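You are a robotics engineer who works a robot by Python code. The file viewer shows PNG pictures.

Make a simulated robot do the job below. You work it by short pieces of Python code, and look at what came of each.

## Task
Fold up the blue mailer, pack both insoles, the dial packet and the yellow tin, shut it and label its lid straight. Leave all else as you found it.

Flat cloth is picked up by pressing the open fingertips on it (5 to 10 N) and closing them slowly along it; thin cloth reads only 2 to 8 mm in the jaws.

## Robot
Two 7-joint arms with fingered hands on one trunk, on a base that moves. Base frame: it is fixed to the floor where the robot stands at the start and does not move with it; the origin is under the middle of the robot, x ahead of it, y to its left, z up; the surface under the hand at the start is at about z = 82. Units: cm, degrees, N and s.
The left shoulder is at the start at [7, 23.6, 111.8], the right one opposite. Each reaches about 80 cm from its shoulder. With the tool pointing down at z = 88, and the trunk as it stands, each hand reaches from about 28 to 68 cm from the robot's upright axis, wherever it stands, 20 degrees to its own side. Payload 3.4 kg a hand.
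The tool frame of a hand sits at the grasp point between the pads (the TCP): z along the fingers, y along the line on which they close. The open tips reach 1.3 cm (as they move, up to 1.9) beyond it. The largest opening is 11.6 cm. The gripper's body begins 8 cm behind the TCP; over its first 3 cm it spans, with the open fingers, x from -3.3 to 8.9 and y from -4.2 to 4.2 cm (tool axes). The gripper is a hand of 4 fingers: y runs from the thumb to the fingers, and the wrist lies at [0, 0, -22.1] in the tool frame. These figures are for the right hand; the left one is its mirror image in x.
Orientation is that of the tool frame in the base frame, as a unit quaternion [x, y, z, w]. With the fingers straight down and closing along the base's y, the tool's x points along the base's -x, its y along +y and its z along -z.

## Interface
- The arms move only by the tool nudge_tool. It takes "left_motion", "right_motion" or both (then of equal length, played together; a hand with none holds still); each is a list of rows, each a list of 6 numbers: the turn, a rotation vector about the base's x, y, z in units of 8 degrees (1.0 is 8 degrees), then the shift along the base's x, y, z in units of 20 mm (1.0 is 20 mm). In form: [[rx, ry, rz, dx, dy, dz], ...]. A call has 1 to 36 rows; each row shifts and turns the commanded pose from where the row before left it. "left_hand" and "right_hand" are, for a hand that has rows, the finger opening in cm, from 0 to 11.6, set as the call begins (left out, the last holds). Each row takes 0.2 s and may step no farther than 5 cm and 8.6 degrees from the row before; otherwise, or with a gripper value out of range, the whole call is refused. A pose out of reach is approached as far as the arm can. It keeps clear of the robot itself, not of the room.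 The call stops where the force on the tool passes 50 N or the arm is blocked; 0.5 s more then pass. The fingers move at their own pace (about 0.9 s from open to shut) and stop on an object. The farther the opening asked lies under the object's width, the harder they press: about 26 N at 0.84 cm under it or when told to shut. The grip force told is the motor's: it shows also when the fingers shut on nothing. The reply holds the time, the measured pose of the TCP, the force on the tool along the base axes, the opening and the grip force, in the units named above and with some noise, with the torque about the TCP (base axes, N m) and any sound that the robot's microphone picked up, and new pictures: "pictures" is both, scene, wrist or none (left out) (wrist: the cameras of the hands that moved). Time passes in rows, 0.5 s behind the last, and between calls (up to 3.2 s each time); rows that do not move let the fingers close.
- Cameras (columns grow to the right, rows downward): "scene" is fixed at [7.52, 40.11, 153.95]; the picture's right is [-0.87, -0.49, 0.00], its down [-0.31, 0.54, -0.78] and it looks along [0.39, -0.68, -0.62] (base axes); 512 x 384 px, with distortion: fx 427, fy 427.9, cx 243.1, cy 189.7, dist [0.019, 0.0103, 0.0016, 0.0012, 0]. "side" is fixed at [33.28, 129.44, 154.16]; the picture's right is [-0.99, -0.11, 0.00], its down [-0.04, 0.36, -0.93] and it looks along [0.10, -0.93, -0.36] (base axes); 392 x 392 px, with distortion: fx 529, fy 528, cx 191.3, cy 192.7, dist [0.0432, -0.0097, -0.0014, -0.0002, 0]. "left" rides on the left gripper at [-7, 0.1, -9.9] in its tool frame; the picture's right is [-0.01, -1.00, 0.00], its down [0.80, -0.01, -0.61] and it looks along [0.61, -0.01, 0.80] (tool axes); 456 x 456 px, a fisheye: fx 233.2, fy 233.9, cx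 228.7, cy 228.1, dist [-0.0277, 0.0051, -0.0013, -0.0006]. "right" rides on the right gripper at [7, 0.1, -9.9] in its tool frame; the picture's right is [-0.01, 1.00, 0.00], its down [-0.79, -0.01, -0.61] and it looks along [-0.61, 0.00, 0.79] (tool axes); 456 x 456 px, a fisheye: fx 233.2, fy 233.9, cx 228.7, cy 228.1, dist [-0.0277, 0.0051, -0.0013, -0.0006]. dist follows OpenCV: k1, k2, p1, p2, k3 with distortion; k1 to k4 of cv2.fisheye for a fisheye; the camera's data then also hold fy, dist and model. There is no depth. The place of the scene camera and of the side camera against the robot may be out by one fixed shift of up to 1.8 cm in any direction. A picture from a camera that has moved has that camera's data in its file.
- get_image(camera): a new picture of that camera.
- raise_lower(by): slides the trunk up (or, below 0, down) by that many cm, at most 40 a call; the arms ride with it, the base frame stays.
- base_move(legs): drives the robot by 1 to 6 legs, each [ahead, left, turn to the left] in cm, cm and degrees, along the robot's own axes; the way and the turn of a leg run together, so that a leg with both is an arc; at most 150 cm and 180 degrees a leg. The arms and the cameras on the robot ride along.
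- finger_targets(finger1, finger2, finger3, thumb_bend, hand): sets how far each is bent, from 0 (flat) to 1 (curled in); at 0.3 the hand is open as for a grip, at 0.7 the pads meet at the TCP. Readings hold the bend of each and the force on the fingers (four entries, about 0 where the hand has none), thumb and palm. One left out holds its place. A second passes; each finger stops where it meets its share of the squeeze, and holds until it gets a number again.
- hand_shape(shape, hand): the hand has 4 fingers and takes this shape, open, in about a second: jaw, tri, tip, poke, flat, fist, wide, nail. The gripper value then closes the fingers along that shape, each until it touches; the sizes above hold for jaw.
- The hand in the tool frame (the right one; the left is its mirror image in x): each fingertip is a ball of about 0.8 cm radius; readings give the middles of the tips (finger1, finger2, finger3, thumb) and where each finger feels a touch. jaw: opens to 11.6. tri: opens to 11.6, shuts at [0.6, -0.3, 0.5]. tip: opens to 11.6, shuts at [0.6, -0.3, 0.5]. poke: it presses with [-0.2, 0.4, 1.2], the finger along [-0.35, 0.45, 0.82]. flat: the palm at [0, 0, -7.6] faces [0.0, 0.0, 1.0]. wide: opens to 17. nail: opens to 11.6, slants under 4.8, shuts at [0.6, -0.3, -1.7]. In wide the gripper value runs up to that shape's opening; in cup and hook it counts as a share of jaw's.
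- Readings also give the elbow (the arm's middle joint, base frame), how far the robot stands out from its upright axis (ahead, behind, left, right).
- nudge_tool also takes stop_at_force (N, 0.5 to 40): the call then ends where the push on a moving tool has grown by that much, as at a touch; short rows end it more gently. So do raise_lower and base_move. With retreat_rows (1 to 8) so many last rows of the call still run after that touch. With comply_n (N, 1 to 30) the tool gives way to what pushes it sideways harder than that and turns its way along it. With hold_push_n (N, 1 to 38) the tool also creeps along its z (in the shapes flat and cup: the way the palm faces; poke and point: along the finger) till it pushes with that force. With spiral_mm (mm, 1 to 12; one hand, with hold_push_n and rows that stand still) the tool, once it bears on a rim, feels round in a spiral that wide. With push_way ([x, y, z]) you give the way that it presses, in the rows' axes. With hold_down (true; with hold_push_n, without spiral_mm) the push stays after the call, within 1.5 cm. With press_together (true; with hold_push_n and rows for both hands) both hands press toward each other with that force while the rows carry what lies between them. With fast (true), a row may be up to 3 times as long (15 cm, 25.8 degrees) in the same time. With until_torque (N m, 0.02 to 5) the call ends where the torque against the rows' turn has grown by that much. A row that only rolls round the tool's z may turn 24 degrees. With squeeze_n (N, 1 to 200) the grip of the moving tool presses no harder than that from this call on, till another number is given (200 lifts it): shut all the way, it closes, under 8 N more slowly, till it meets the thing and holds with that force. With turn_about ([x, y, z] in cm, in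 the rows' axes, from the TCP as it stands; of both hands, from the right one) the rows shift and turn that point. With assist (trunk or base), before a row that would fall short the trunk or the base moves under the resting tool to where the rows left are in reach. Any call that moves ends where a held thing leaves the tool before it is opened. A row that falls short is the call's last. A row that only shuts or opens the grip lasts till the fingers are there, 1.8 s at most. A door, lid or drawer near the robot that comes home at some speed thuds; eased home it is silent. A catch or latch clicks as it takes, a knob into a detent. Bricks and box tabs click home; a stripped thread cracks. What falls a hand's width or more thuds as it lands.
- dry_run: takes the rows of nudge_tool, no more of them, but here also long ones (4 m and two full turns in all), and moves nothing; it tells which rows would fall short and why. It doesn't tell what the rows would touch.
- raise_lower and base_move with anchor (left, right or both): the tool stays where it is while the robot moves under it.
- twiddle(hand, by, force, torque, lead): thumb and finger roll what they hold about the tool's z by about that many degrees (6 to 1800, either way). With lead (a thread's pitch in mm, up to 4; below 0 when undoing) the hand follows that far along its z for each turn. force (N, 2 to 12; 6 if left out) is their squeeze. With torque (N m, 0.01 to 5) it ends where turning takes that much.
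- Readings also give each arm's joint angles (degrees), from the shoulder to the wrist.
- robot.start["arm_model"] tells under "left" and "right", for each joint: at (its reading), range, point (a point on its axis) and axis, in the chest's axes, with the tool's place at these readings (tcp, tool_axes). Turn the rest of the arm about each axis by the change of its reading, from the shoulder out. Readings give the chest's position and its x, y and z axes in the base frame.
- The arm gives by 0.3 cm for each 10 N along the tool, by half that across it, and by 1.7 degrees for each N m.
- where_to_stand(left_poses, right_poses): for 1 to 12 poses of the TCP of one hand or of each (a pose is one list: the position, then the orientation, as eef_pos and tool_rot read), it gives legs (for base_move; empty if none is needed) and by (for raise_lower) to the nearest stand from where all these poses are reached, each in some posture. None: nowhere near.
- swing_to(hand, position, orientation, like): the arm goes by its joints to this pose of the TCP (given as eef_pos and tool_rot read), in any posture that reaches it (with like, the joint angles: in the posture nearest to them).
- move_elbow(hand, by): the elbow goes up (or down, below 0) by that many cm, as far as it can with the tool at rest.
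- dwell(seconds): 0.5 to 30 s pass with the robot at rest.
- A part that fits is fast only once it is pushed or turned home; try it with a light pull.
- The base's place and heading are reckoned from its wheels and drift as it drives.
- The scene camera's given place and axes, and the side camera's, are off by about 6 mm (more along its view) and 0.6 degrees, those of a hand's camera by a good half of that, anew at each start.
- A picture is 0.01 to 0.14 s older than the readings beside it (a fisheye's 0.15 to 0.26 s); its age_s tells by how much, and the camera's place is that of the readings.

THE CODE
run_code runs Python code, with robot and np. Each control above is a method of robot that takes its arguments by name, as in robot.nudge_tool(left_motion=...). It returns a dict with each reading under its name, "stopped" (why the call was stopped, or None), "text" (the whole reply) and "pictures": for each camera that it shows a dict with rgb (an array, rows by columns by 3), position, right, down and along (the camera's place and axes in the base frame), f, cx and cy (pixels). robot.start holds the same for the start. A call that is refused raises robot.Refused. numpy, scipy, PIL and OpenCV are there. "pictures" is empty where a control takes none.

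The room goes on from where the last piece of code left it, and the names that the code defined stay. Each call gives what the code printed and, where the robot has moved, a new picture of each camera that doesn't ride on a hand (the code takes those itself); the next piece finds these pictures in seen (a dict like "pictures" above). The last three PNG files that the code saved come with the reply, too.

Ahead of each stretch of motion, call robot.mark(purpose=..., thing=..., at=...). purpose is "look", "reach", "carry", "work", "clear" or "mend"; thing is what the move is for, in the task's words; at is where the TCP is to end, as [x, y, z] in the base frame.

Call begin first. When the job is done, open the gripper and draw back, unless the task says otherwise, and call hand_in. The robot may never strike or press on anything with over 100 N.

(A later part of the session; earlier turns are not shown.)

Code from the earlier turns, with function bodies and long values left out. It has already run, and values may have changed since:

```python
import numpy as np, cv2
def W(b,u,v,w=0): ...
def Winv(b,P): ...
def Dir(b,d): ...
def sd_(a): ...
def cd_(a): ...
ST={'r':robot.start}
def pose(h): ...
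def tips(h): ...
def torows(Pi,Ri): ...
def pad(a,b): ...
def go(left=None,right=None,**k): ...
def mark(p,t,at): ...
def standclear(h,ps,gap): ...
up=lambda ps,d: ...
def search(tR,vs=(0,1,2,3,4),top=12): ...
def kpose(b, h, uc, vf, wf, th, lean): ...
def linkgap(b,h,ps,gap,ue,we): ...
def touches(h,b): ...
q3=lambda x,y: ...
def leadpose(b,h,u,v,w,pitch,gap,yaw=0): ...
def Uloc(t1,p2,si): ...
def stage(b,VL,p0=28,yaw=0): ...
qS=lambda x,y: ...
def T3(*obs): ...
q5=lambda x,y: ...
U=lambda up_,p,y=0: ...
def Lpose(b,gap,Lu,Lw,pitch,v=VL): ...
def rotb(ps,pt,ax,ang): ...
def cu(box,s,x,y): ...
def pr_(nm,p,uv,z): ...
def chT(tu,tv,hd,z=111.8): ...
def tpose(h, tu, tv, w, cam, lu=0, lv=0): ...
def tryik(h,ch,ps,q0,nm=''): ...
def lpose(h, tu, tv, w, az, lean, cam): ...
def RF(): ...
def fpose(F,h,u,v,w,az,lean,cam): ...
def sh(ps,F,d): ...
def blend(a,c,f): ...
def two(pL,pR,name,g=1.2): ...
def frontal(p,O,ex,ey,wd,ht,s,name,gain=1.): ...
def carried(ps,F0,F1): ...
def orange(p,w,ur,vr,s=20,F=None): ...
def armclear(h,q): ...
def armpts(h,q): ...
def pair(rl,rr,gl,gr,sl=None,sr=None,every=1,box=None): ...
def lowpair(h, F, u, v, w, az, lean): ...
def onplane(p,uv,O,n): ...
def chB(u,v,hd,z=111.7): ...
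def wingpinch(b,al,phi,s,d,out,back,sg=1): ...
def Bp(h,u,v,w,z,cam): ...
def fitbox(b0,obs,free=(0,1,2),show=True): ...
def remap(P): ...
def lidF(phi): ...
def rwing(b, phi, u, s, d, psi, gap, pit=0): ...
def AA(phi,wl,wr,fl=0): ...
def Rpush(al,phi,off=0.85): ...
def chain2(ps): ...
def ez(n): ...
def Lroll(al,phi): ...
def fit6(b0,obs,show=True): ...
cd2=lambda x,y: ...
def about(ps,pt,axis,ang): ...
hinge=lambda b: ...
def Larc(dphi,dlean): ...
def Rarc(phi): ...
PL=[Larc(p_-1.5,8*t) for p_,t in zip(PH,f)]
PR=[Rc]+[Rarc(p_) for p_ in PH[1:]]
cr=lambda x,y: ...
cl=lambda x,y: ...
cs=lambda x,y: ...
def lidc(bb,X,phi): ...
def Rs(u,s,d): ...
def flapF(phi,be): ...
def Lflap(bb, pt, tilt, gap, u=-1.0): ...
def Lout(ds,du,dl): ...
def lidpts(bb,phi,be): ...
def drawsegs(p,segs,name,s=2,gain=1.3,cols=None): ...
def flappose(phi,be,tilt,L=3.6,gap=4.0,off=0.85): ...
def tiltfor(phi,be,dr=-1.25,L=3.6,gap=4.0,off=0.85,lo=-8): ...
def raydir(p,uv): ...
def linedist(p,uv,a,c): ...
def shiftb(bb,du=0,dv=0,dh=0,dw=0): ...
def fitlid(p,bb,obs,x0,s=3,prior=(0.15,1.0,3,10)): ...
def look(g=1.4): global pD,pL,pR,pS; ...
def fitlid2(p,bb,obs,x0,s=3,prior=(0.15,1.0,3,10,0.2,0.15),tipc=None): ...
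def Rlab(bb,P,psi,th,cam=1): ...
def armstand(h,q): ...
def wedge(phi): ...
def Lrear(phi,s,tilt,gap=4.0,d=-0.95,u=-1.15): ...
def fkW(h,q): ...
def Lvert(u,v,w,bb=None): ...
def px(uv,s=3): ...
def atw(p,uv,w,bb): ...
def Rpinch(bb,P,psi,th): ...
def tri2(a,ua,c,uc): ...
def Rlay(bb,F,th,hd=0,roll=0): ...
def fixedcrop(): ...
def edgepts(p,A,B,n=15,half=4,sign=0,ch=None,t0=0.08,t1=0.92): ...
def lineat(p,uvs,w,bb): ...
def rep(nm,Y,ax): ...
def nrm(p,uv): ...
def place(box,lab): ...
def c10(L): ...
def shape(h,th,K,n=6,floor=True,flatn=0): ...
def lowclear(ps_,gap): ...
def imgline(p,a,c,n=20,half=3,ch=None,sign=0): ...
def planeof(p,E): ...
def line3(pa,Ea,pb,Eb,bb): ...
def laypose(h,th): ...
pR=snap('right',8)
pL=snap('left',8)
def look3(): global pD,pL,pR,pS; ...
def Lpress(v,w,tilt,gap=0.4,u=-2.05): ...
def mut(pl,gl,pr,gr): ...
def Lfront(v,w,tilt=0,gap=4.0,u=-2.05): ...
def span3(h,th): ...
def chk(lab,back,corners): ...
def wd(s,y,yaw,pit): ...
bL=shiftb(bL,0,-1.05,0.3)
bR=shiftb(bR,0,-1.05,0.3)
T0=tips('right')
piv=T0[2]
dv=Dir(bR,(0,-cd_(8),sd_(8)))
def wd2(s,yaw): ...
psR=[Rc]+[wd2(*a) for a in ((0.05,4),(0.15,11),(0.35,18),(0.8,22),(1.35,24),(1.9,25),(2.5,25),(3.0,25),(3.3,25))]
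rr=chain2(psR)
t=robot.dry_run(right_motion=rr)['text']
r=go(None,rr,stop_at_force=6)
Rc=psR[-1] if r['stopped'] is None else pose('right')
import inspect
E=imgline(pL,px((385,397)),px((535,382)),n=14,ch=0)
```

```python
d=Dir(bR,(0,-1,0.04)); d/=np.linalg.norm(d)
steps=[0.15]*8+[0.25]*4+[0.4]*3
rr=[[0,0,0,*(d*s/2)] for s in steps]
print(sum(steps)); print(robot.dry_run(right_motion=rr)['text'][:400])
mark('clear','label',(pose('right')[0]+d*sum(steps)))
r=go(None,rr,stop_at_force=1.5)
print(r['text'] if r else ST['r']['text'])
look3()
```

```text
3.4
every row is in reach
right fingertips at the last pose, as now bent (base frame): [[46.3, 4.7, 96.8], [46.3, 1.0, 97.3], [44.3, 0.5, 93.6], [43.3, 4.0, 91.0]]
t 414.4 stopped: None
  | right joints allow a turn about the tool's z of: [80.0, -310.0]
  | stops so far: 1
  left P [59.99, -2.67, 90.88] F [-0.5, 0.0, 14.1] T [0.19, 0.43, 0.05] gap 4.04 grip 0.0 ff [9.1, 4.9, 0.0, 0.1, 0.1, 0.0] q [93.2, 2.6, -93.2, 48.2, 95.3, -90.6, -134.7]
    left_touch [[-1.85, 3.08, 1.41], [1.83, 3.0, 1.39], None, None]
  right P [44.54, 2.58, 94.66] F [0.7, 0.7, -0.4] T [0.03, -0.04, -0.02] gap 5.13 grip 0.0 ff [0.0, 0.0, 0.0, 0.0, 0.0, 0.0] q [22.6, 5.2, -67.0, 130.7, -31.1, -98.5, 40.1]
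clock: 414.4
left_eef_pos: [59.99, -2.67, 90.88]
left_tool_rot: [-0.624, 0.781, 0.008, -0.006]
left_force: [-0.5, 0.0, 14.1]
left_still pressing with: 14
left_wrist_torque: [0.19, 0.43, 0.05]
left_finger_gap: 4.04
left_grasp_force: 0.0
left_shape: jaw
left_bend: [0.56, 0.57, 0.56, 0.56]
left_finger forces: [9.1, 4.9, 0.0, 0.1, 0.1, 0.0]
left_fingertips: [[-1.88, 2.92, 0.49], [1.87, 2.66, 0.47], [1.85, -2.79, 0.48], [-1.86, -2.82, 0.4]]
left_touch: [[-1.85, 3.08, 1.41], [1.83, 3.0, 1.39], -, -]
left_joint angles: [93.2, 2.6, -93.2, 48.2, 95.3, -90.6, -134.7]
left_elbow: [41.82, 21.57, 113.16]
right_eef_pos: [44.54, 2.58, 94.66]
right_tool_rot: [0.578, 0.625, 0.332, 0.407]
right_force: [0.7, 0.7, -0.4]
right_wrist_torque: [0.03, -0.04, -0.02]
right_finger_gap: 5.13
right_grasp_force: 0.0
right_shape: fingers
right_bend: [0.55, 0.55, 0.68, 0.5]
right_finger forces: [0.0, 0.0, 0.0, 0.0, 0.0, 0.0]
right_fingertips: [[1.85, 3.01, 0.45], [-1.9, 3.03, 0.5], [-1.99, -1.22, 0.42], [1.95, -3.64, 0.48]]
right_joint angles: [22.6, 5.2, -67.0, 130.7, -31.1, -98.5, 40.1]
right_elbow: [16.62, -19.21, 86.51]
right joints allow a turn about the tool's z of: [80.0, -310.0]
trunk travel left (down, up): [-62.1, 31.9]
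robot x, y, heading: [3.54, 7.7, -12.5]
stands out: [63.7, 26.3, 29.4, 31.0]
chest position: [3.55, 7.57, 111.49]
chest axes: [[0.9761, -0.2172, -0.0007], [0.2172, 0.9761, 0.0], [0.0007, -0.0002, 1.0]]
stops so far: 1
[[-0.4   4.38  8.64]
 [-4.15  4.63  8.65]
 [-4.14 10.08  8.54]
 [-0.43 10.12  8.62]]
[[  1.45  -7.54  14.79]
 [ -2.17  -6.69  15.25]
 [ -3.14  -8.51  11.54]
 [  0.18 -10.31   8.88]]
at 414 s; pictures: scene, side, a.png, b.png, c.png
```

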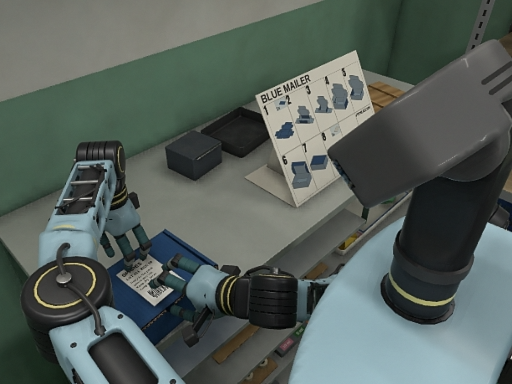

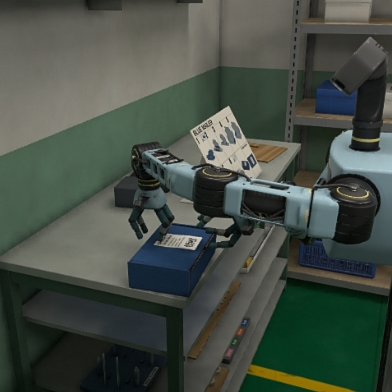

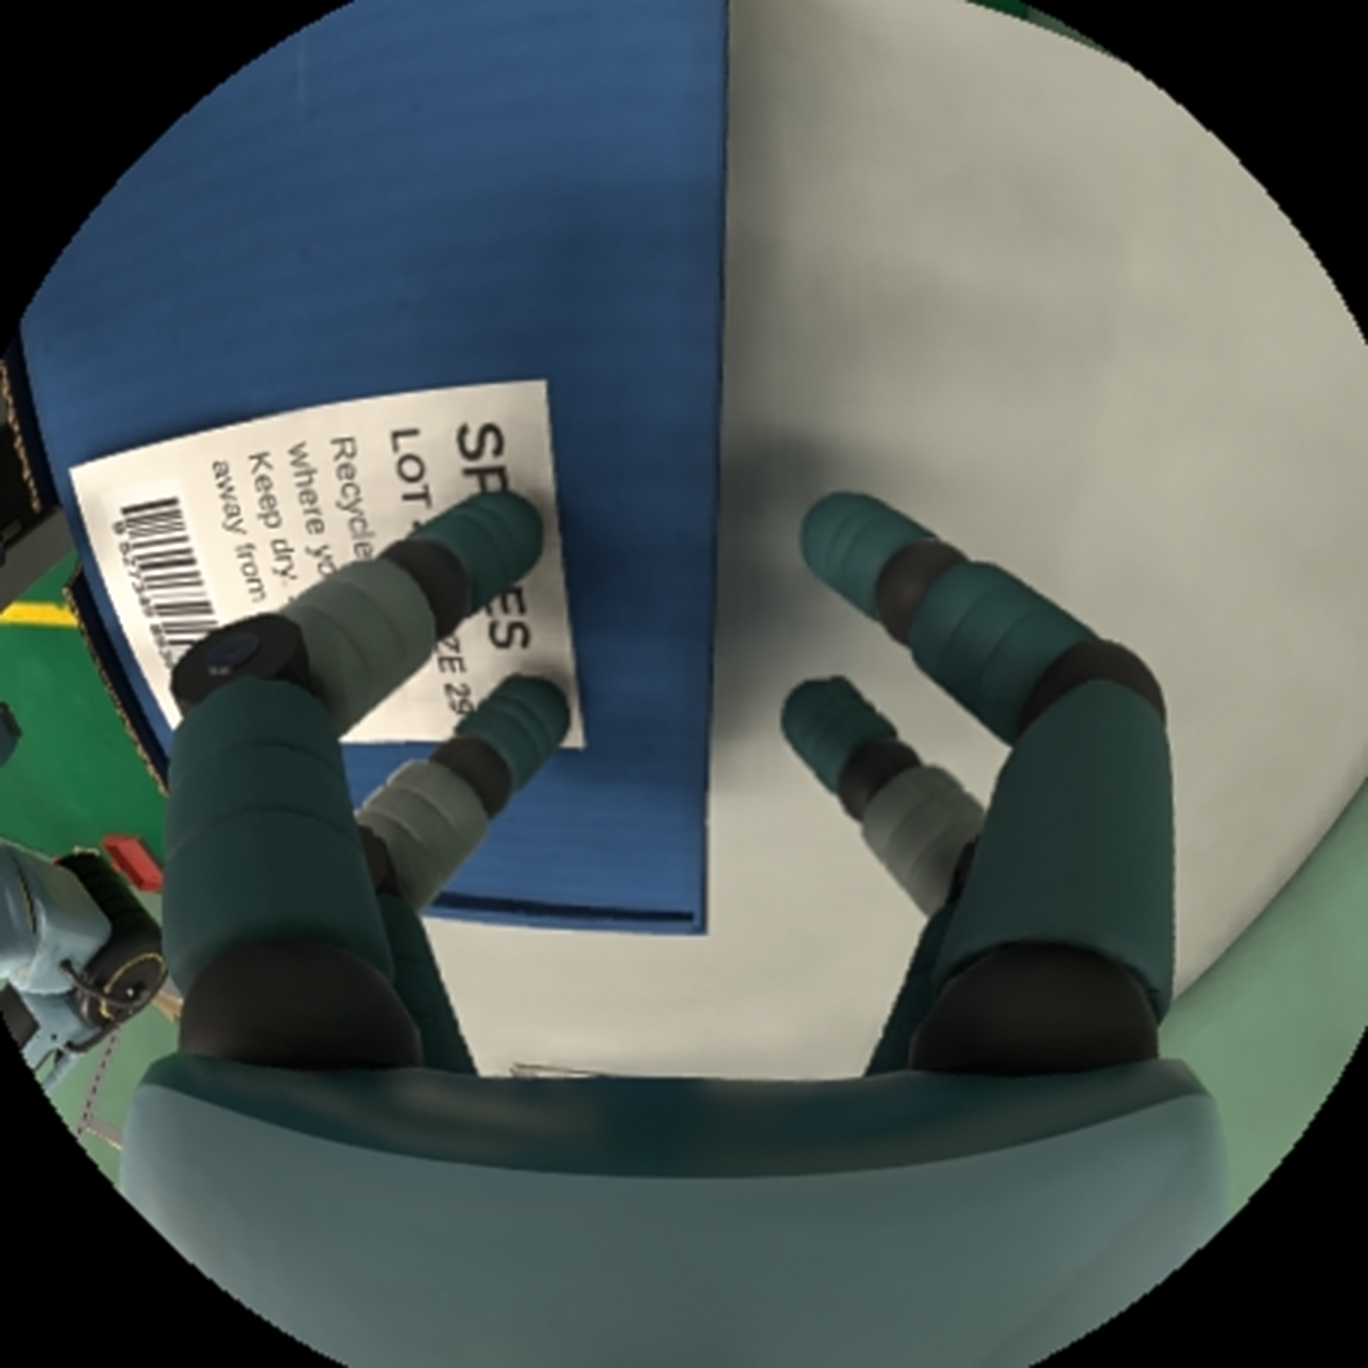

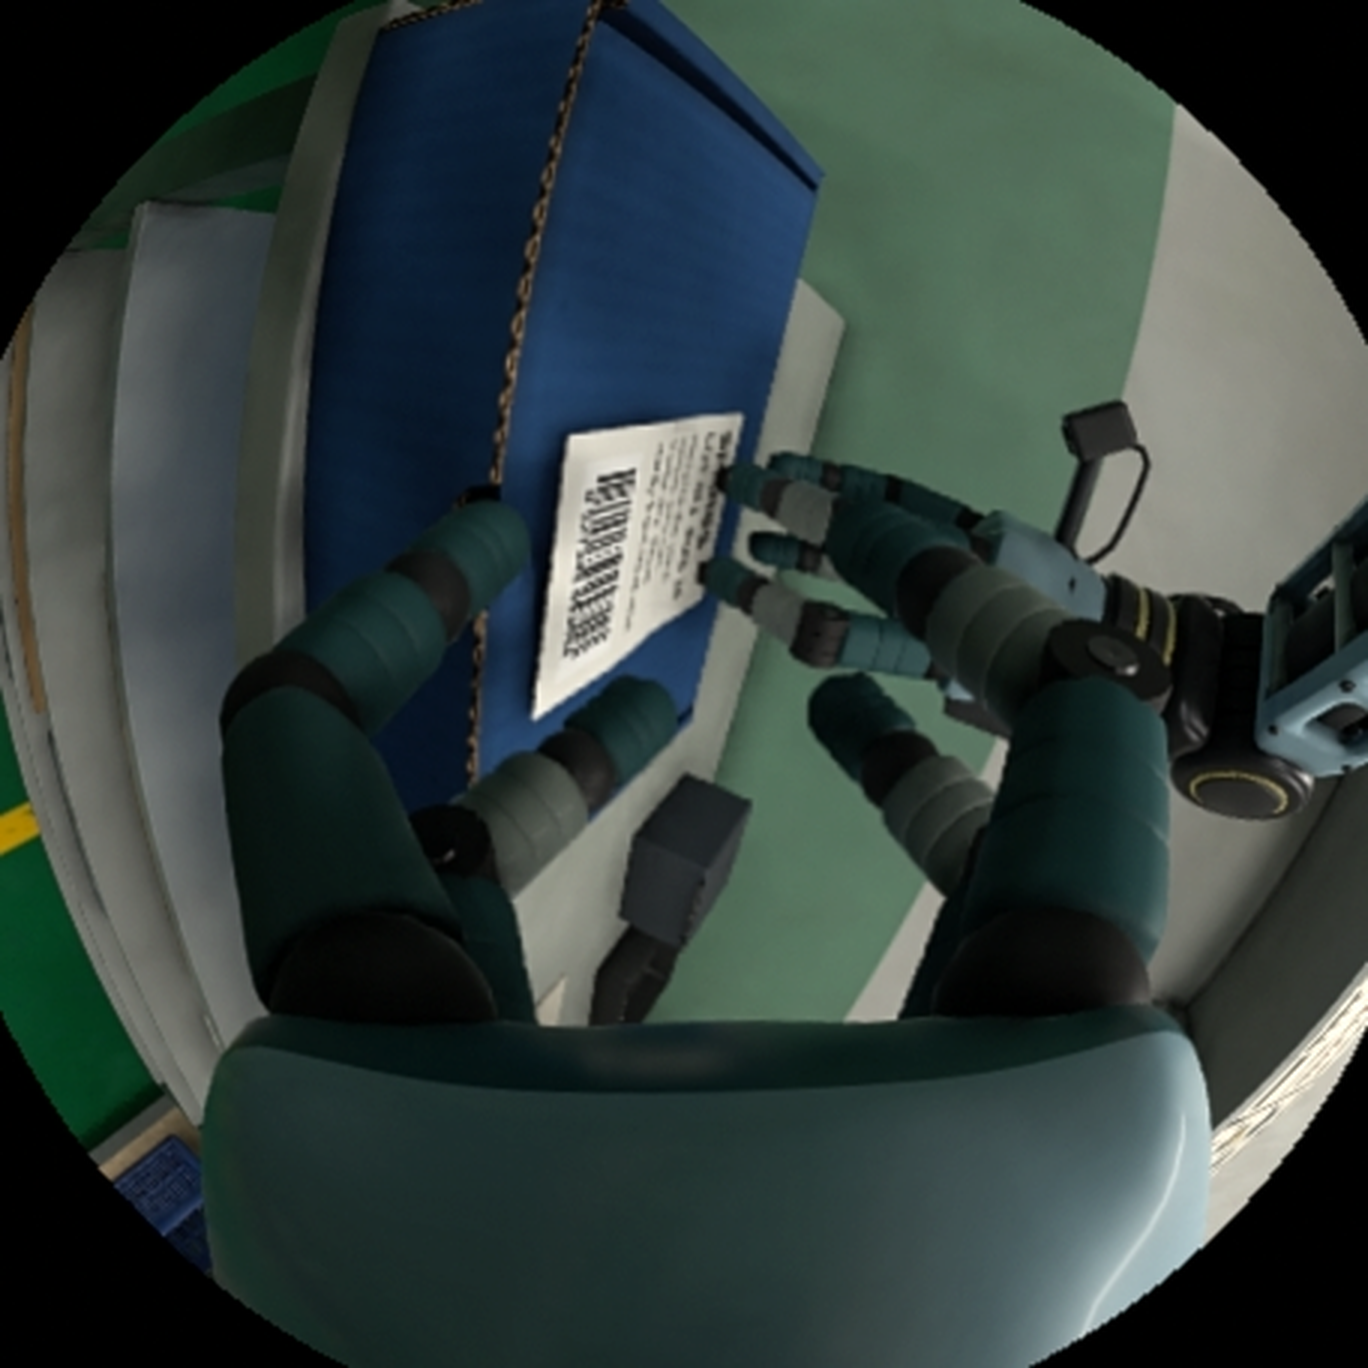

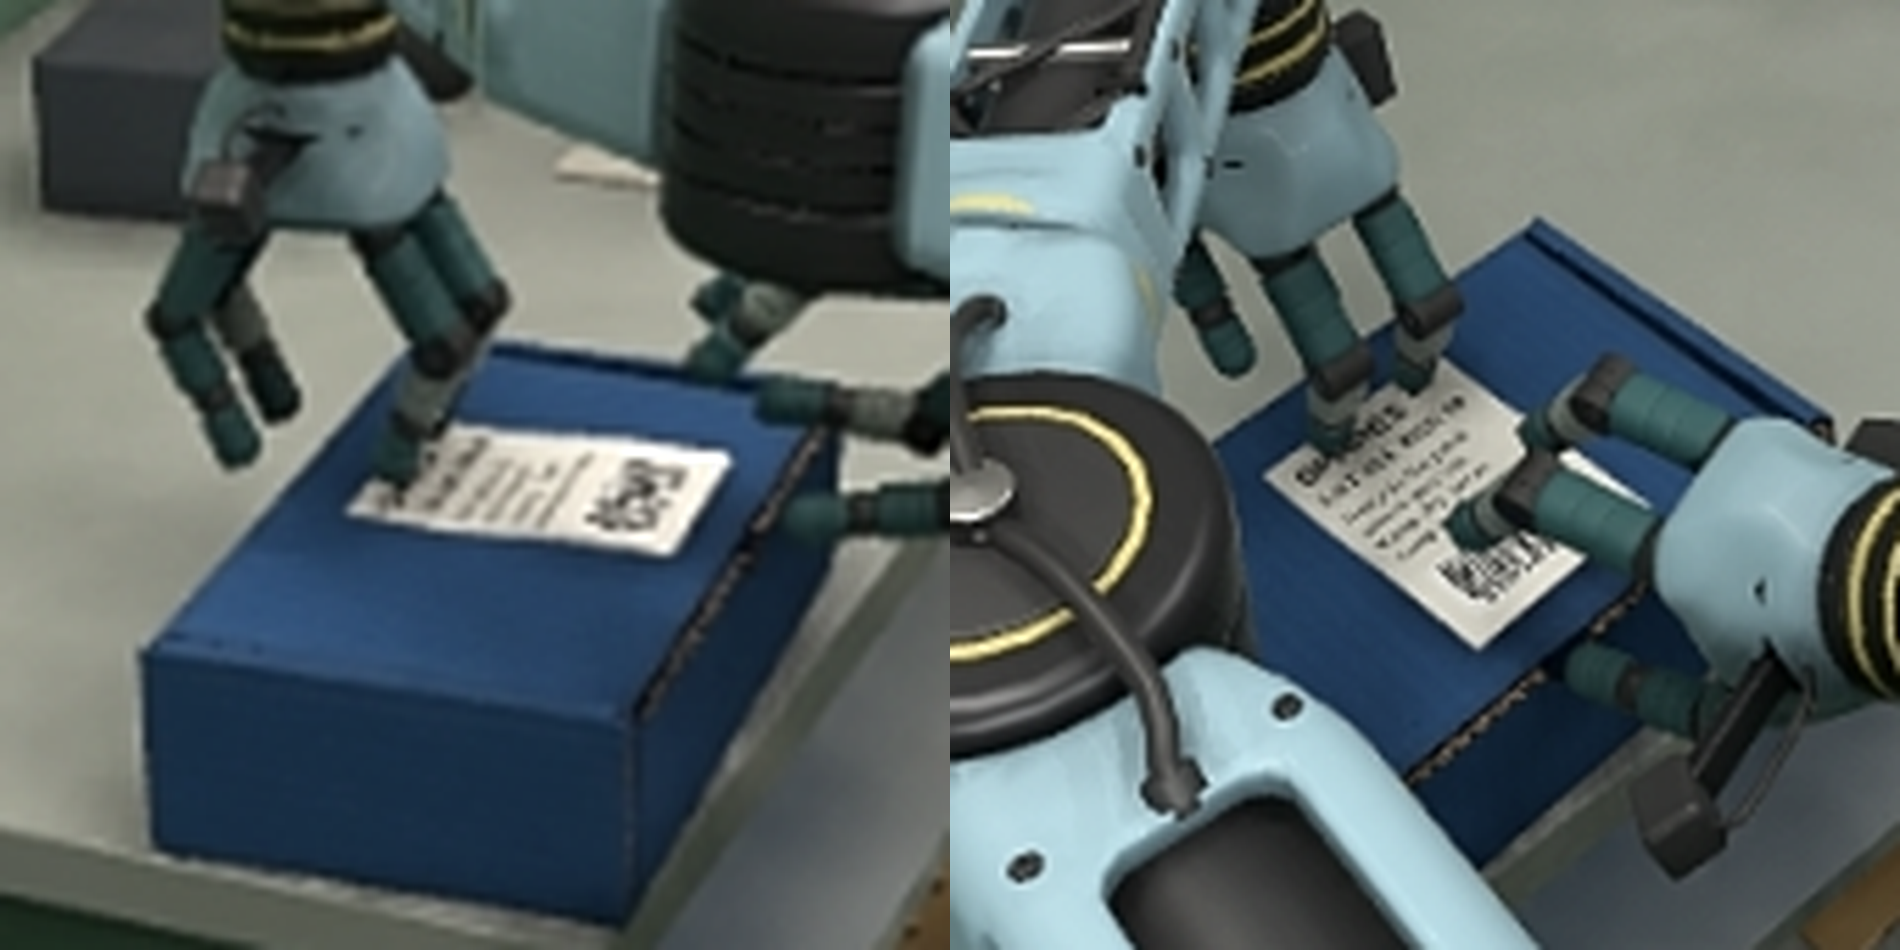

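```python
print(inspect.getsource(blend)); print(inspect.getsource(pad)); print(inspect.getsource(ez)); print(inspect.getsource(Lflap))
PR=pose('right'); PL=pose('left')
print(Winv(bR,PR[0]).round(2),[np.round([Dir(bR,e)@PR[1][:,k] for e in np.eye(3)],2) for k in range(3)])
print(Winv(bL,PL[0]).round(2),[np.round([Dir(bL,e)@PL[1][:,k] for e in np.eye(3)],3) for k in range(3)])
chk([((548,390),(558,490)),((562,540),(575,660))],[((726,30),(719,420)),((717,480),(707,880))],[(547,380),(585,747),(70,467)])
E=np.vstack([imgline(pL,px((385,396)),px((535,381)),n=10,ch=0)]); rep('left edge far',lineat(pL,E,7.55,bL),1)
print('near corners',[tri for tri in [atw(pR,px(c),7.55,bR).round(2) for c in [(568,434),(533,718),(743,413)]]])
```

```text
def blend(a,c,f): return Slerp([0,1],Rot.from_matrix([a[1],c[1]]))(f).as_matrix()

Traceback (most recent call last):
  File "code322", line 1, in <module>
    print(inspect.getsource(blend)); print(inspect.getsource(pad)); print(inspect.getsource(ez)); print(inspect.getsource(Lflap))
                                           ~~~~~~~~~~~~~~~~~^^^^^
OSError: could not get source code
at 414 s; pictures: none, as the robot has not moved
```

```python
PR=pose('right'); PL=pose('left')
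print(Winv(bR,PR[0]).round(2),[np.round([Dir(bR,e)@PR[1][:,k] for e in np.eye(3)],2) for k in range(3)])
print(Winv(bL,PL[0]).round(2),[np.round([Dir(bL,e)@PL[1][:,k] for e in np.eye(3)],3) for k in range(3)])
chk([((548,390),(558,490)),((562,540),(575,660))],[((726,30),(719,420)),((717,480),(707,880))],[(547,380),(585,747),(70,467)])
E=np.vstack([imgline(pL,px((385,396)),px((535,381)),n=10,ch=0)]); rep('left edge far',lineat(pL,E,7.55,bL),1)
print('near corners',[tri for tri in [atw(pR,px(c),7.55,bR).round(2) for c in [(568,434),(533,718),(743,413)]]])
print(ez(5)); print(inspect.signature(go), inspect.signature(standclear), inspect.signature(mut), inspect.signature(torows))
```

```text
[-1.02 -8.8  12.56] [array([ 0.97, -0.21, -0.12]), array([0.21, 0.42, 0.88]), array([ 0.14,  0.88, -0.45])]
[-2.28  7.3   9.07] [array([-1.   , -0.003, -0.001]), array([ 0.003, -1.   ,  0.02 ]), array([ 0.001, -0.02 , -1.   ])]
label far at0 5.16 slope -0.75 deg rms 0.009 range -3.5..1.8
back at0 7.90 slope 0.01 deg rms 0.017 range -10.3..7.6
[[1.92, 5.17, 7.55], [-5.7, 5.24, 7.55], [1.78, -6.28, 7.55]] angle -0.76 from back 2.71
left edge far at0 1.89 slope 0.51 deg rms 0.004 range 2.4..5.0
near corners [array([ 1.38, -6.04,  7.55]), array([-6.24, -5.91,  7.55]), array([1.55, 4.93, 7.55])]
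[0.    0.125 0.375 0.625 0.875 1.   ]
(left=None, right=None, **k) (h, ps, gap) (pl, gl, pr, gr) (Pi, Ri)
at 414 s; pictures: none, as the robot has not moved
```

```python
from scipy.interpolate import CubicSpline
def Rto(z,yaw_extra=0):
    z=Dir(bR,np.array(z)/np.linalg.norm(z)); x=Dir(bR,(1,0,0)); x=x-z*(x@z); x/=np.linalg.norm(x); return np.column_stack([x,np.cross(z,x),z])
for tgt,z in [((-24,-4,21),(0.1,0.72,-0.68)),((-24,-2,20),(0.15,0.75,-0.62)),((-25,-5,20),(0.2,0.65,-0.72))]:
    Pe=(W(bR,*tgt),Rto(z)); n=11; f=ez(n); P0=Winv(bR,PR[0]); 
    mid=np.array([-11,-9.5,17.5])
    ps=[(W(bR,*((1-t)**2*P0+2*t*(1-t)*mid+t*t*np.array(tgt))),blend(PR,Pe,t)) for t in f]
    rr=chain2(ps)
    lp=[(-2.28,7.3,9.07),(-2.28,7.3,9.6),(-2.28,7.25,10.2),(-2.25,6.8,10.7),(-2.2,5.8,10.9),(-2.2,4.3,10.9),(-2.15,2.8,10.8),(-2.1,1.6,10.5),(-2.1,1.0,10.1),(-2.1,0.8,9.7),(-2.1,0.8,9.5),(-2.1,0.8,9.45)]
    Le=Lvert(*lp[-1]); lps=[(W(bL,*p_),blend(PL,Le,min(1,i/8))) for i,p_ in enumerate(lp)]; lps[0]=PL
    rl=chain2(lps)
    print(tgt,len(rl),len(rr)); pair(rl,rr,4,11.6,every=2); print([round(lowclear(p_,11.6)[0],1) for p_ in ps])
    print(robot.dry_run(left_motion=np.array(rl).tolist(),right_motion=np.array(rr).tolist())['text'][:300])
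```

```text
(-24, -4, 21) 11 11
l [-15.2  16.7   9.4] e0.0 st37.6 q[  94    1  -93   46   95  -91 -136] r [-15.8   0.4  13.2] e0.0 st24.6 q[ 22   6 -65 133 -29 -99  39]  mut 7.5
l [-15.3  16.2  10.5] e0.0 st37.6 q[  95    3  -93   49   96  -92 -134] r [-20.    0.9  15. ] e0.0 st24.1 q[  22    8  -57  140  -23 -104   35]  mut 7.0
l [-15.4  13.7  10.7] e0.0 st37.6 q[  95    9  -92   62   96  -91 -127] r [-24.3   1.8  16.8] e0.5 st24.7 q[  20    6  -45  144  -17 -109   28]  mut 4.6
l [-15.5  11.   10.3] e0.0 st37.8 q[  95   13  -93   73   96  -90 -120] r [-28.9   3.3  18.5] e1.3 st28.9 q[  15  -10  -29  144  -20 -112    7]  mut 5.6
l [-15.6  10.2   9.5] e0.0 st37.8 q[  95   14  -93   76   95  -89 -119] r [-33.6   5.3  20. ] e0.8 st24.6 q[  19  -23  -13  144  -23 -115  -12]  mut 9.8
l [-15.6  10.2   9.3] e0.0 st37.8 q[  95   14  -93   76   95  -89 -119] r [-37.3   7.2  21.1] e1.1 st20.5 q[  22  -23   -2  143  -18 -115  -16]  mut 13.0
[np.float64(1.6), np.float64(1.8), np.float64(2.1), np.float64(2.6), np.float64(3.1), np.float64(3.8), np.float64(4.6), np.float64(5.3), np.float64(6.7), np.float64(8.6), np.float64(10.7), np.float64(11.9)]
right hand would fall short: row 5, 6, 7, 8, 9, 10 (row 5: joint 4 at its end (1 is at the shoulder); short by 1.6 cm and 1.0 degrees; another posture of the arm reaches the last pose; with assist the robot looks for a place from which the rows are in reach)
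left fingertips at the last pose, as now 
(-24, -2, 20) 11 11
l [-15.2  16.7   9.4] e0.0 st37.6 q[  94    1  -93   46   95  -91 -136] r [-15.8   0.4  13.1] e0.0 st24.6 q[ 22   6 -65 133 -29 -99  39]  mut 7.5
l [-15.3  16.2  10.5] e0.0 st37.6 q[  95    3  -93   49   96  -92 -134] r [-20.   1.  15.] e0.0 st24.0 q[  21    9  -57  140  -23 -103   36]  mut 6.9
l [-15.4  13.7  10.7] e0.0 st37.6 q[  95    9  -92   62   96  -91 -127] r [-24.3   2.2  16.6] e0.7 st24.9 q[  18    7  -45  144  -17 -105   28]  mut 4.5
l [-15.5  11.   10.3] e0.0 st37.8 q[  95   13  -93   73   96  -90 -120] r [-28.8   4.2  18.1] e1.5 st28.5 q[  12   -9  -27  144  -18 -105    6]  mut 5.2
l [-15.6  10.2   9.5] e0.0 st37.8 q[  95   14  -93   76   95  -89 -119] r [-33.5   6.8  19.3] e0.6 st23.9 q[  15  -23  -10  144  -17 -108  -13]  mut 9.5
l [-15.6  10.2   9.3] e0.0 st37.8 q[  95   14  -93   76   95  -89 -119] r [-37.1   9.1  20.1] e0.0 st20.0 q[  23  -22    2  141  -11 -113  -16]  mut 12.8
[np.float64(1.6), np.float64(1.8), np.float64(2.0), np.float64(2.3), np.float64(2.7), np.float64(3.1), np.float64(3.8), np.float64(4.4), np.float64(5.8), np.float64(7.8), np.float64(10.0), np.float64(11.1)]
right hand would fall short: row 5, 6, 7, 8, 9 (row 5: joint 4 at its end (1 is at the shoulder); short by 2.1 cm and 2.0 degrees; another posture of the arm reaches the last pose; with assist the robot looks for a place from which the rows are in reach)
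left fingertips at the last pose, as now bent
(-25, -5, 20) 11 11
l [-15.2  16.7   9.4] e0.0 st37.6 q[  94    1  -93   46   95  -91 -136] r [-15.9   0.4  13.1] e0.0 st24.6 q[ 22   6 -65 133 -29 -99  39]  mut 7.5
l [-15.3  16.2  10.5] e0.0 st37.6 q[  95    3  -93   49   96  -92 -134] r [-20.1   0.8  15. ] e0.0 st24.2 q[  21    8  -55  141  -21 -104   35]  mut 6.9
l [-15.4  13.7  10.7] e0.0 st37.6 q[  95    9  -92   62   96  -91 -127] r [-24.6   1.7  16.6] e0.8 st25.7 q[  18    3  -42  144  -14 -109   25]  mut 4.8
l [-15.5  11.   10.3] e0.0 st37.8 q[  95   13  -93   73   96  -90 -120] r [-29.3   2.9  18.1] e1.6 st28.7 q[  14  -17  -23  144  -19 -113   -1]  mut 6.0
l [-15.6  10.2   9.5] e0.0 st37.8 q[  95   14  -93   76   95  -89 -119] r [-34.4   4.7  19.3] e1.9 st23.8 q[  17  -23   -7  144  -14 -115  -13]  mut 10.3
l [-15.6  10.2   9.3] e0.0 st37.8 q[  95   14  -93   76   95  -89 -119] r [-38.4   6.2  20.1] e2.6 st19.5 q[  19  -23    4  144   -9 -115  -17]  mut 14.5
[np.float64(1.6), np.float64(1.8), np.float64(2.2), np.float64(2.7), np.float64(3.2), np.float64(3.9), np.float64(4.9), np.float64(5.6), np.float64(7.1), np.float64(9.0), np.float64(11.2), np.float64(12.5)]
right hand would fall short: row 5, 6, 7, 8, 9, 10, 11 (row 5: joint 4 at its end (1 is at the shoulder); short by 2.5 cm and 3.0 degrees; another posture of the arm reaches the last pose; with assist the robot looks for a place from which the rows are in reach)
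left fingertips at the last pose, as
at 414 s; pictures: scene, side
```

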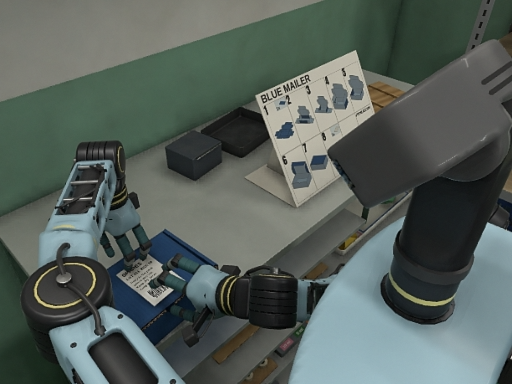

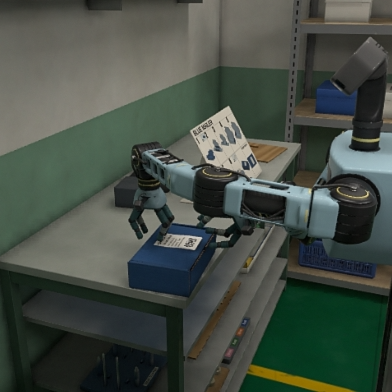

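```python
def planR(tgt,z,mid,pw=0.75):
    Pe=(W(bR,*tgt),Rto(z)); f=ez(11); P0=Winv(bR,PR[0]); mid=np.array(mid)
    return [(W(bR,*((1-t)**2*P0+2*t*(1-t)*mid+t*t*np.array(tgt))),blend(PR,Pe,1-(1-t)**(1/pw))) for t in f]
for tgt,z,mid in [((-24,-6,18),(0.0,0.55,-0.83),(-11,-9.5,16)),((-25,-6,18),(-0.15,0.58,-0.80),(-12,-9.5,16))]:
    ps=planR(tgt,z,mid); rr=chain2(ps)
    print(tgt,len(rl),len(rr)); pair(rl,rr,4,11.6,every=1); print([round(float(lowclear(p_,11.6)[0]),1) for p_ in ps])
    print(robot.dry_run(left_motion=np.array(rl).tolist(),right_motion=np.array(rr).tolist())['text'][:200])
```

```text
(-24, -6, 18) 11 11
l [-15.2  16.7   9.4] e0.0 st37.6 q[  94    1  -93   46   95  -91 -136] r [-15.8   0.4  13. ] e0.0 st24.8 q[  22    5  -65  132  -29 -100   39]  mut 7.6
l [-15.3  16.6  10. ] e0.0 st37.6 q[  94    2  -93   46   96  -92 -135] r [-17.9   0.5  13.7] e0.0 st24.9 q[  22    4  -60  135  -25 -105   36]  mut 7.0
l [-15.3  16.2  10.5] e0.0 st37.6 q[  95    3  -93   49   96  -92 -134] r [-20.    0.7  14.3] e0.0 st24.9 q[  22    4  -55  137  -22 -110   34]  mut 6.6
l [-15.3  15.2  10.7] e0.0 st37.6 q[  95    6  -93   55   96  -92 -131] r [-22.2   1.   14.9] e0.0 st24.8 q[  22    3  -50  139  -18 -114   31]  mut 5.5
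l [-15.4  13.7  10.7] e0.0 st37.6 q[  95    9  -92   62   96  -91 -127] r [-24.4   1.4  15.5] e0.0 st29.8 q[  15   -7  -42  141  -26 -115   17]  mut 4.3
l [-15.5  12.2  10.6] e0.0 st37.7 q[  95   11  -92   68   96  -91 -123] r [-26.6   1.9  16. ] e0.0 st31.3 q[  10  -17  -35  141  -33 -115    4]  mut 4.6
l [-15.5  11.   10.3] e0.0 st37.8 q[  95   13  -93   73   96  -90 -120] r [-29.    2.5  16.5] e0.4 st29.2 q[   9  -23  -29  142  -36 -115   -5]  mut 5.4
l [-15.6  10.4   9.9] e0.0 st37.8 q[  95   14  -93   75   95  -90 -119] r [-31.3   3.1  17. ] e1.3 st26.6 q[  10  -23  -24  142  -34 -115   -7]  mut 7.1
l [-15.6  10.2   9.5] e0.0 st37.8 q[  95   14  -93   76   95  -89 -119] r [-33.8   3.9  17.5] e2.2 st24.0 q[  12  -23  -18  142  -32 -115  -10]  mut 9.3
l [-15.6  10.2   9.3] e0.0 st37.8 q[  95   14  -93   76   95  -89 -119] r [-36.2   4.7  17.9] e2.8 st21.3 q[  14  -23  -12  141  -30 -115  -13]  mut 11.7
l [-15.6  10.2   9.3] e0.0 st37.8 q[  95   14  -93   76   95  -89 -119] r [-37.5   5.2  18.1] e3.1 st20.0 q[  16  -23   -8  141  -29 -115  -15]  mut 12.1
[1.6, 1.9, 2.5, 3.1, 3.7, 4.3, 4.9, 5.4, 6.5, 8.1, 10.0, 11.1]
every row is in reach
left fingertips at the last pose, as now bent (base frame): [[51.4, 1.5, 90.1], [50.8, -2.2, 90.1], [56.1, -3.4, 90.2], [57.0, 0.3, 90.3]]
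right fingertips at the last pose, as n
(-25, -6, 18) 11 11
l [-15.2  16.7   9.4] e0.0 st37.6 q[  94    1  -93   46   95  -91 -136] r [-15.9   0.4  13. ] e0.0 st24.8 q[  22    5  -65  132  -30 -101   39]  mut 7.6
l [-15.3  16.6  10. ] e0.0 st37.6 q[  94    2  -93   46   96  -92 -135] r [-18.2   0.6  13.7] e0.0 st24.8 q[  22    4  -61  135  -27 -106   36]  mut 7.1
l [-15.3  16.2  10.5] e0.0 st37.6 q[  95    3  -93   49   96  -92 -134] r [-20.4   0.8  14.3] e0.0 st24.8 q[  23    4  -57  137  -25 -111   34]  mut 6.7
l [-15.3  15.2  10.7] e0.0 st37.6 q[  95    6  -93   55   96  -92 -131] r [-22.7   1.1  14.9] e0.0 st25.8 q[  21    1  -52  138  -25 -115   28]  mut 5.5
l [-15.4  13.7  10.7] e0.0 st37.6 q[  95    9  -92   62   96  -91 -127] r [-25.1   1.5  15.5] e0.0 st30.0 q[  14   -7  -45  140  -32 -115   16]  mut 4.6
l [-15.5  12.2  10.6] e0.0 st37.7 q[  95   11  -92   68   96  -91 -123] r [-27.4   2.   16. ] e0.0 st30.4 q[  11  -15  -39  140  -38 -115    5]  mut 5.3
l [-15.5  11.   10.3] e0.0 st37.8 q[  95   13  -93   73   96  -90 -120] r [-29.8   2.6  16.5] e0.0 st28.4 q[  10  -21  -33  141  -43 -115   -4]  mut 6.1
l [-15.6  10.4   9.9] e0.0 st37.8 q[  95   14  -93   75   95  -90 -119] r [-32.3   3.2  17. ] e0.6 st25.8 q[  11  -23  -27  141  -43 -115   -8]  mut 8.0
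l [-15.6  10.2   9.5] e0.0 st37.8 q[  95   14  -93   76   95  -89 -119] r [-34.7   4.   17.5] e1.2 st23.2 q[  13  -23  -22  141  -42 -115  -11]  mut 10.4
l [-15.6  10.2   9.3] e0.0 st37.8 q[  95   14  -93   76   95  -89 -119] r [-37.2   4.8  17.9] e1.7 st20.5 q[  15  -23  -16  140  -41 -115  -14]  mut 11.4
l [-15.6  10.2   9.3] e0.0 st37.8 q[  95   14  -93   76   95  -89 -119] r [-38.5   5.2  18.1] e1.8 st19.2 q[  17  -23  -12  140  -40 -115  -16]  mut 11.8
[1.6, 1.9, 2.5, 3.1, 3.7, 4.2, 4.6, 5.3, 6.7, 8.5, 10.5, 11.7]
every row is in reach
left fingertips at the last pose, as now bent (base frame): [[51.4, 1.5, 90.1], [50.8, -2.2, 90.1], [56.1, -3.4, 90.2], [57.0, 0.3, 90.3]]
right fingertips at the last pose, as n
at 414 s; pictures: scene, side
```

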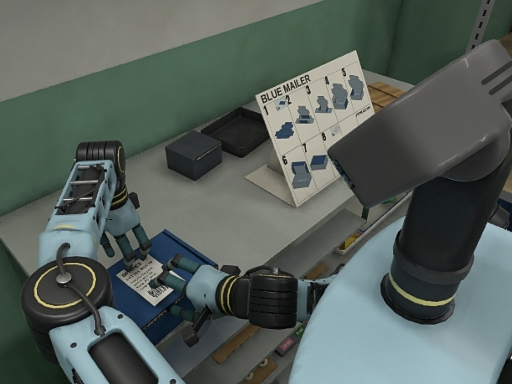

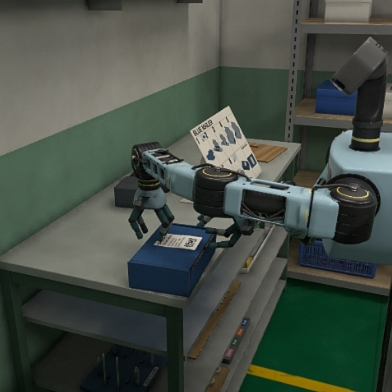

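```python
best=None
for tgt,z,mid in [((-25,-1,17),(-0.15,0.68,-0.72),(-12,-8.5,16.5)),((-25,-3,17),(-0.2,0.63,-0.75),(-12,-9,16))]:
    ps=planR(tgt,z,mid,0.65); rr=chain2(ps)
    lp=[(-2.28,7.3,9.07),(-2.28,7.3,9.6),(-2.28,7.28,10.3),(-2.25,6.8,10.8),(-2.2,5.8,11.0),(-2.2,4.3,11.0),(-2.15,2.8,10.9),(-2.1,1.6,10.7),(-2.1,0.95,10.35),(-2.1,0.8,9.95),(-2.1,0.8,9.65),(-2.1,0.8,9.55)]
    Le=Lvert(*lp[-1]); lps=[(W(bL,*p_),blend(PL,Le,min(1,max(0,i-1)/7))) for i,p_ in enumerate(lp)]; lps[0]=PL
    rl=chain2(lps)
    pair(rl,rr,4,11.6,every=2); cl=[round(float(lowclear(p_,11.6)[0]),1) for p_ in ps]; print(cl)
    t=robot.dry_run(left_motion=np.array(rl).tolist(),right_motion=np.array(rr).tolist())['text']; print(t[:120])
    if best is None and t.startswith('every row') and min(cl)>1.4: best=(rl,rr,ps,lps)
if best:
    rl,rr,ps,lps=best
    mark('reach','label',lps[-1][0])
    r=go(rl,rr,right_hand=11.6)
    look3()
```

```text
l [-15.2  16.7   9.4] e0.0 st37.6 q[  94    1  -93   46   95  -91 -136] r [-15.9   0.5  13. ] e0.0 st24.8 q[  23    5  -65  132  -30 -101   39]  mut 7.6
l [-15.3  16.2  10.6] e0.0 st37.6 q[  95    3  -93   49   96  -92 -134] r [-20.4   1.5  14.4] e0.0 st24.6 q[  23    4  -57  136  -26 -110   35]  mut 6.2
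l [-15.4  13.7  10.8] e0.0 st37.6 q[  95    9  -92   62   96  -92 -127] r [-24.9   3.   15.5] e0.0 st25.3 q[  21    2  -47  138  -25 -115   27]  mut 3.7
l [-15.5  11.   10.5] e0.0 st37.8 q[  96   13  -92   73   96  -91 -121] r [-29.6   5.1  16.3] e0.0 st27.6 q[  17   -7  -33  138  -29 -115   12]  mut 5.3
l [-15.6  10.2   9.8] e0.0 st37.8 q[  95   14  -93   76   95  -90 -119] r [-34.4   7.8  16.9] e0.0 st22.5 q[  20  -11  -21  136  -28 -115    2]  mut 8.2
l [-15.6  10.2   9.4] e0.0 st37.8 q[  95   14  -93   76   95  -89 -119] r [-38.1  10.2  17.1] e0.0 st18.4 q[  23  -10  -12  133  -24 -114   -2]  mut 9.8
[1.6, 1.8, 2.1, 2.4, 2.6, 2.6, 2.6, 3.3, 5.0, 7.2, 9.5, 10.7]
every row is in reach
left fingertips at the last pose, as now bent (base frame): [[51.4, 1.5, 90.2], [50.8, -2.3, 90.2]
l [-15.2  16.7   9.4] e0.0 st37.6 q[  94    1  -93   46   95  -91 -136] r [-15.9   0.5  13. ] e0.0 st24.8 q[  23    5  -65  132  -30 -101   39]  mut 7.6
l [-15.3  16.2  10.6] e0.0 st37.6 q[  95    3  -93   49   96  -92 -134] r [-20.4   1.2  14.2] e0.0 st24.8 q[  23    3  -58  135  -27 -112   34]  mut 6.2
l [-15.4  13.7  10.8] e0.0 st37.6 q[  95    9  -92   62   96  -92 -127] r [-25.    2.3  15.3] e0.0 st28.7 q[  17   -5  -46  137  -33 -115   20]  mut 4.0
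l [-15.5  11.   10.5] e0.0 st37.8 q[  96   13  -92   73   96  -91 -121] r [-29.7   4.   16.1] e0.0 st27.9 q[  14  -15  -34  137  -39 -115    5]  mut 5.6
l [-15.6  10.2   9.8] e0.0 st37.8 q[  95   14  -93   76   95  -90 -119] r [-34.5   6.2  16.7] e0.0 st22.6 q[  17  -20  -21  136  -41 -115   -6]  mut 8.6
l [-15.6  10.2   9.4] e0.0 st37.8 q[  95   14  -93   76   95  -89 -119] r [-38.2   8.2  17.1] e0.0 st18.5 q[  21  -20  -12  134  -38 -115  -12]  mut 10.1
[1.6, 1.9, 2.3, 2.8, 3.1, 3.2, 3.2, 3.8, 5.3, 7.3, 9.6, 10.8]
every row is in reach
left fingertips at the last pose, as now bent (base frame): [[51.4, 1.5, 90.2], [50.8, -2.3, 90.2]
t 419.7 stopped: None
  | left joints allow a turn about the tool's z of: [50.0, -290.0]
  | right joints allow a turn about the tool's z of: [100.0, -270.0]
  | stops so far: 1
  left P [53.81, -0.88, 90.8] F [-0.4, -1.3, 4.2] T [-0.14, -0.08, -0.05] gap 4.0 grip 0.0 ff [0.0, 0.1, 4.0, 0.0, 0.1, 0.1] q [93.7, 16.1, -92.4, 79.0, 92.9, -88.6, -117.4]
    left_touch [None, None, [1.78, -2.98, 1.39], None]
  right P [46.95, -22.63, 98.97] F [0.0, -0.9, 0.1] T [-0.02, 0.0, 0.0] gap 11.58 grip 0.0 ff [0.0, 0.0, 0.0, 0.1, 0.1, 0.1] q [106.8, 57.7, -99.8, 133.9, 55.5, -86.3, 81.3]
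[[-0.01 -1.89  8.44]
 [-3.77 -1.91  8.63]
 [-3.75  3.55  8.52]
 [-0.04  3.71  8.63]]
[[-23.35   4.35  20.83]
 [-27.07   3.94  21.2 ]
 [-27.05  -5.71  12.24]
 [-23.31  -5.29  11.89]]
at 420 s; pictures: scene, side, a.png, b.png, c.png
```

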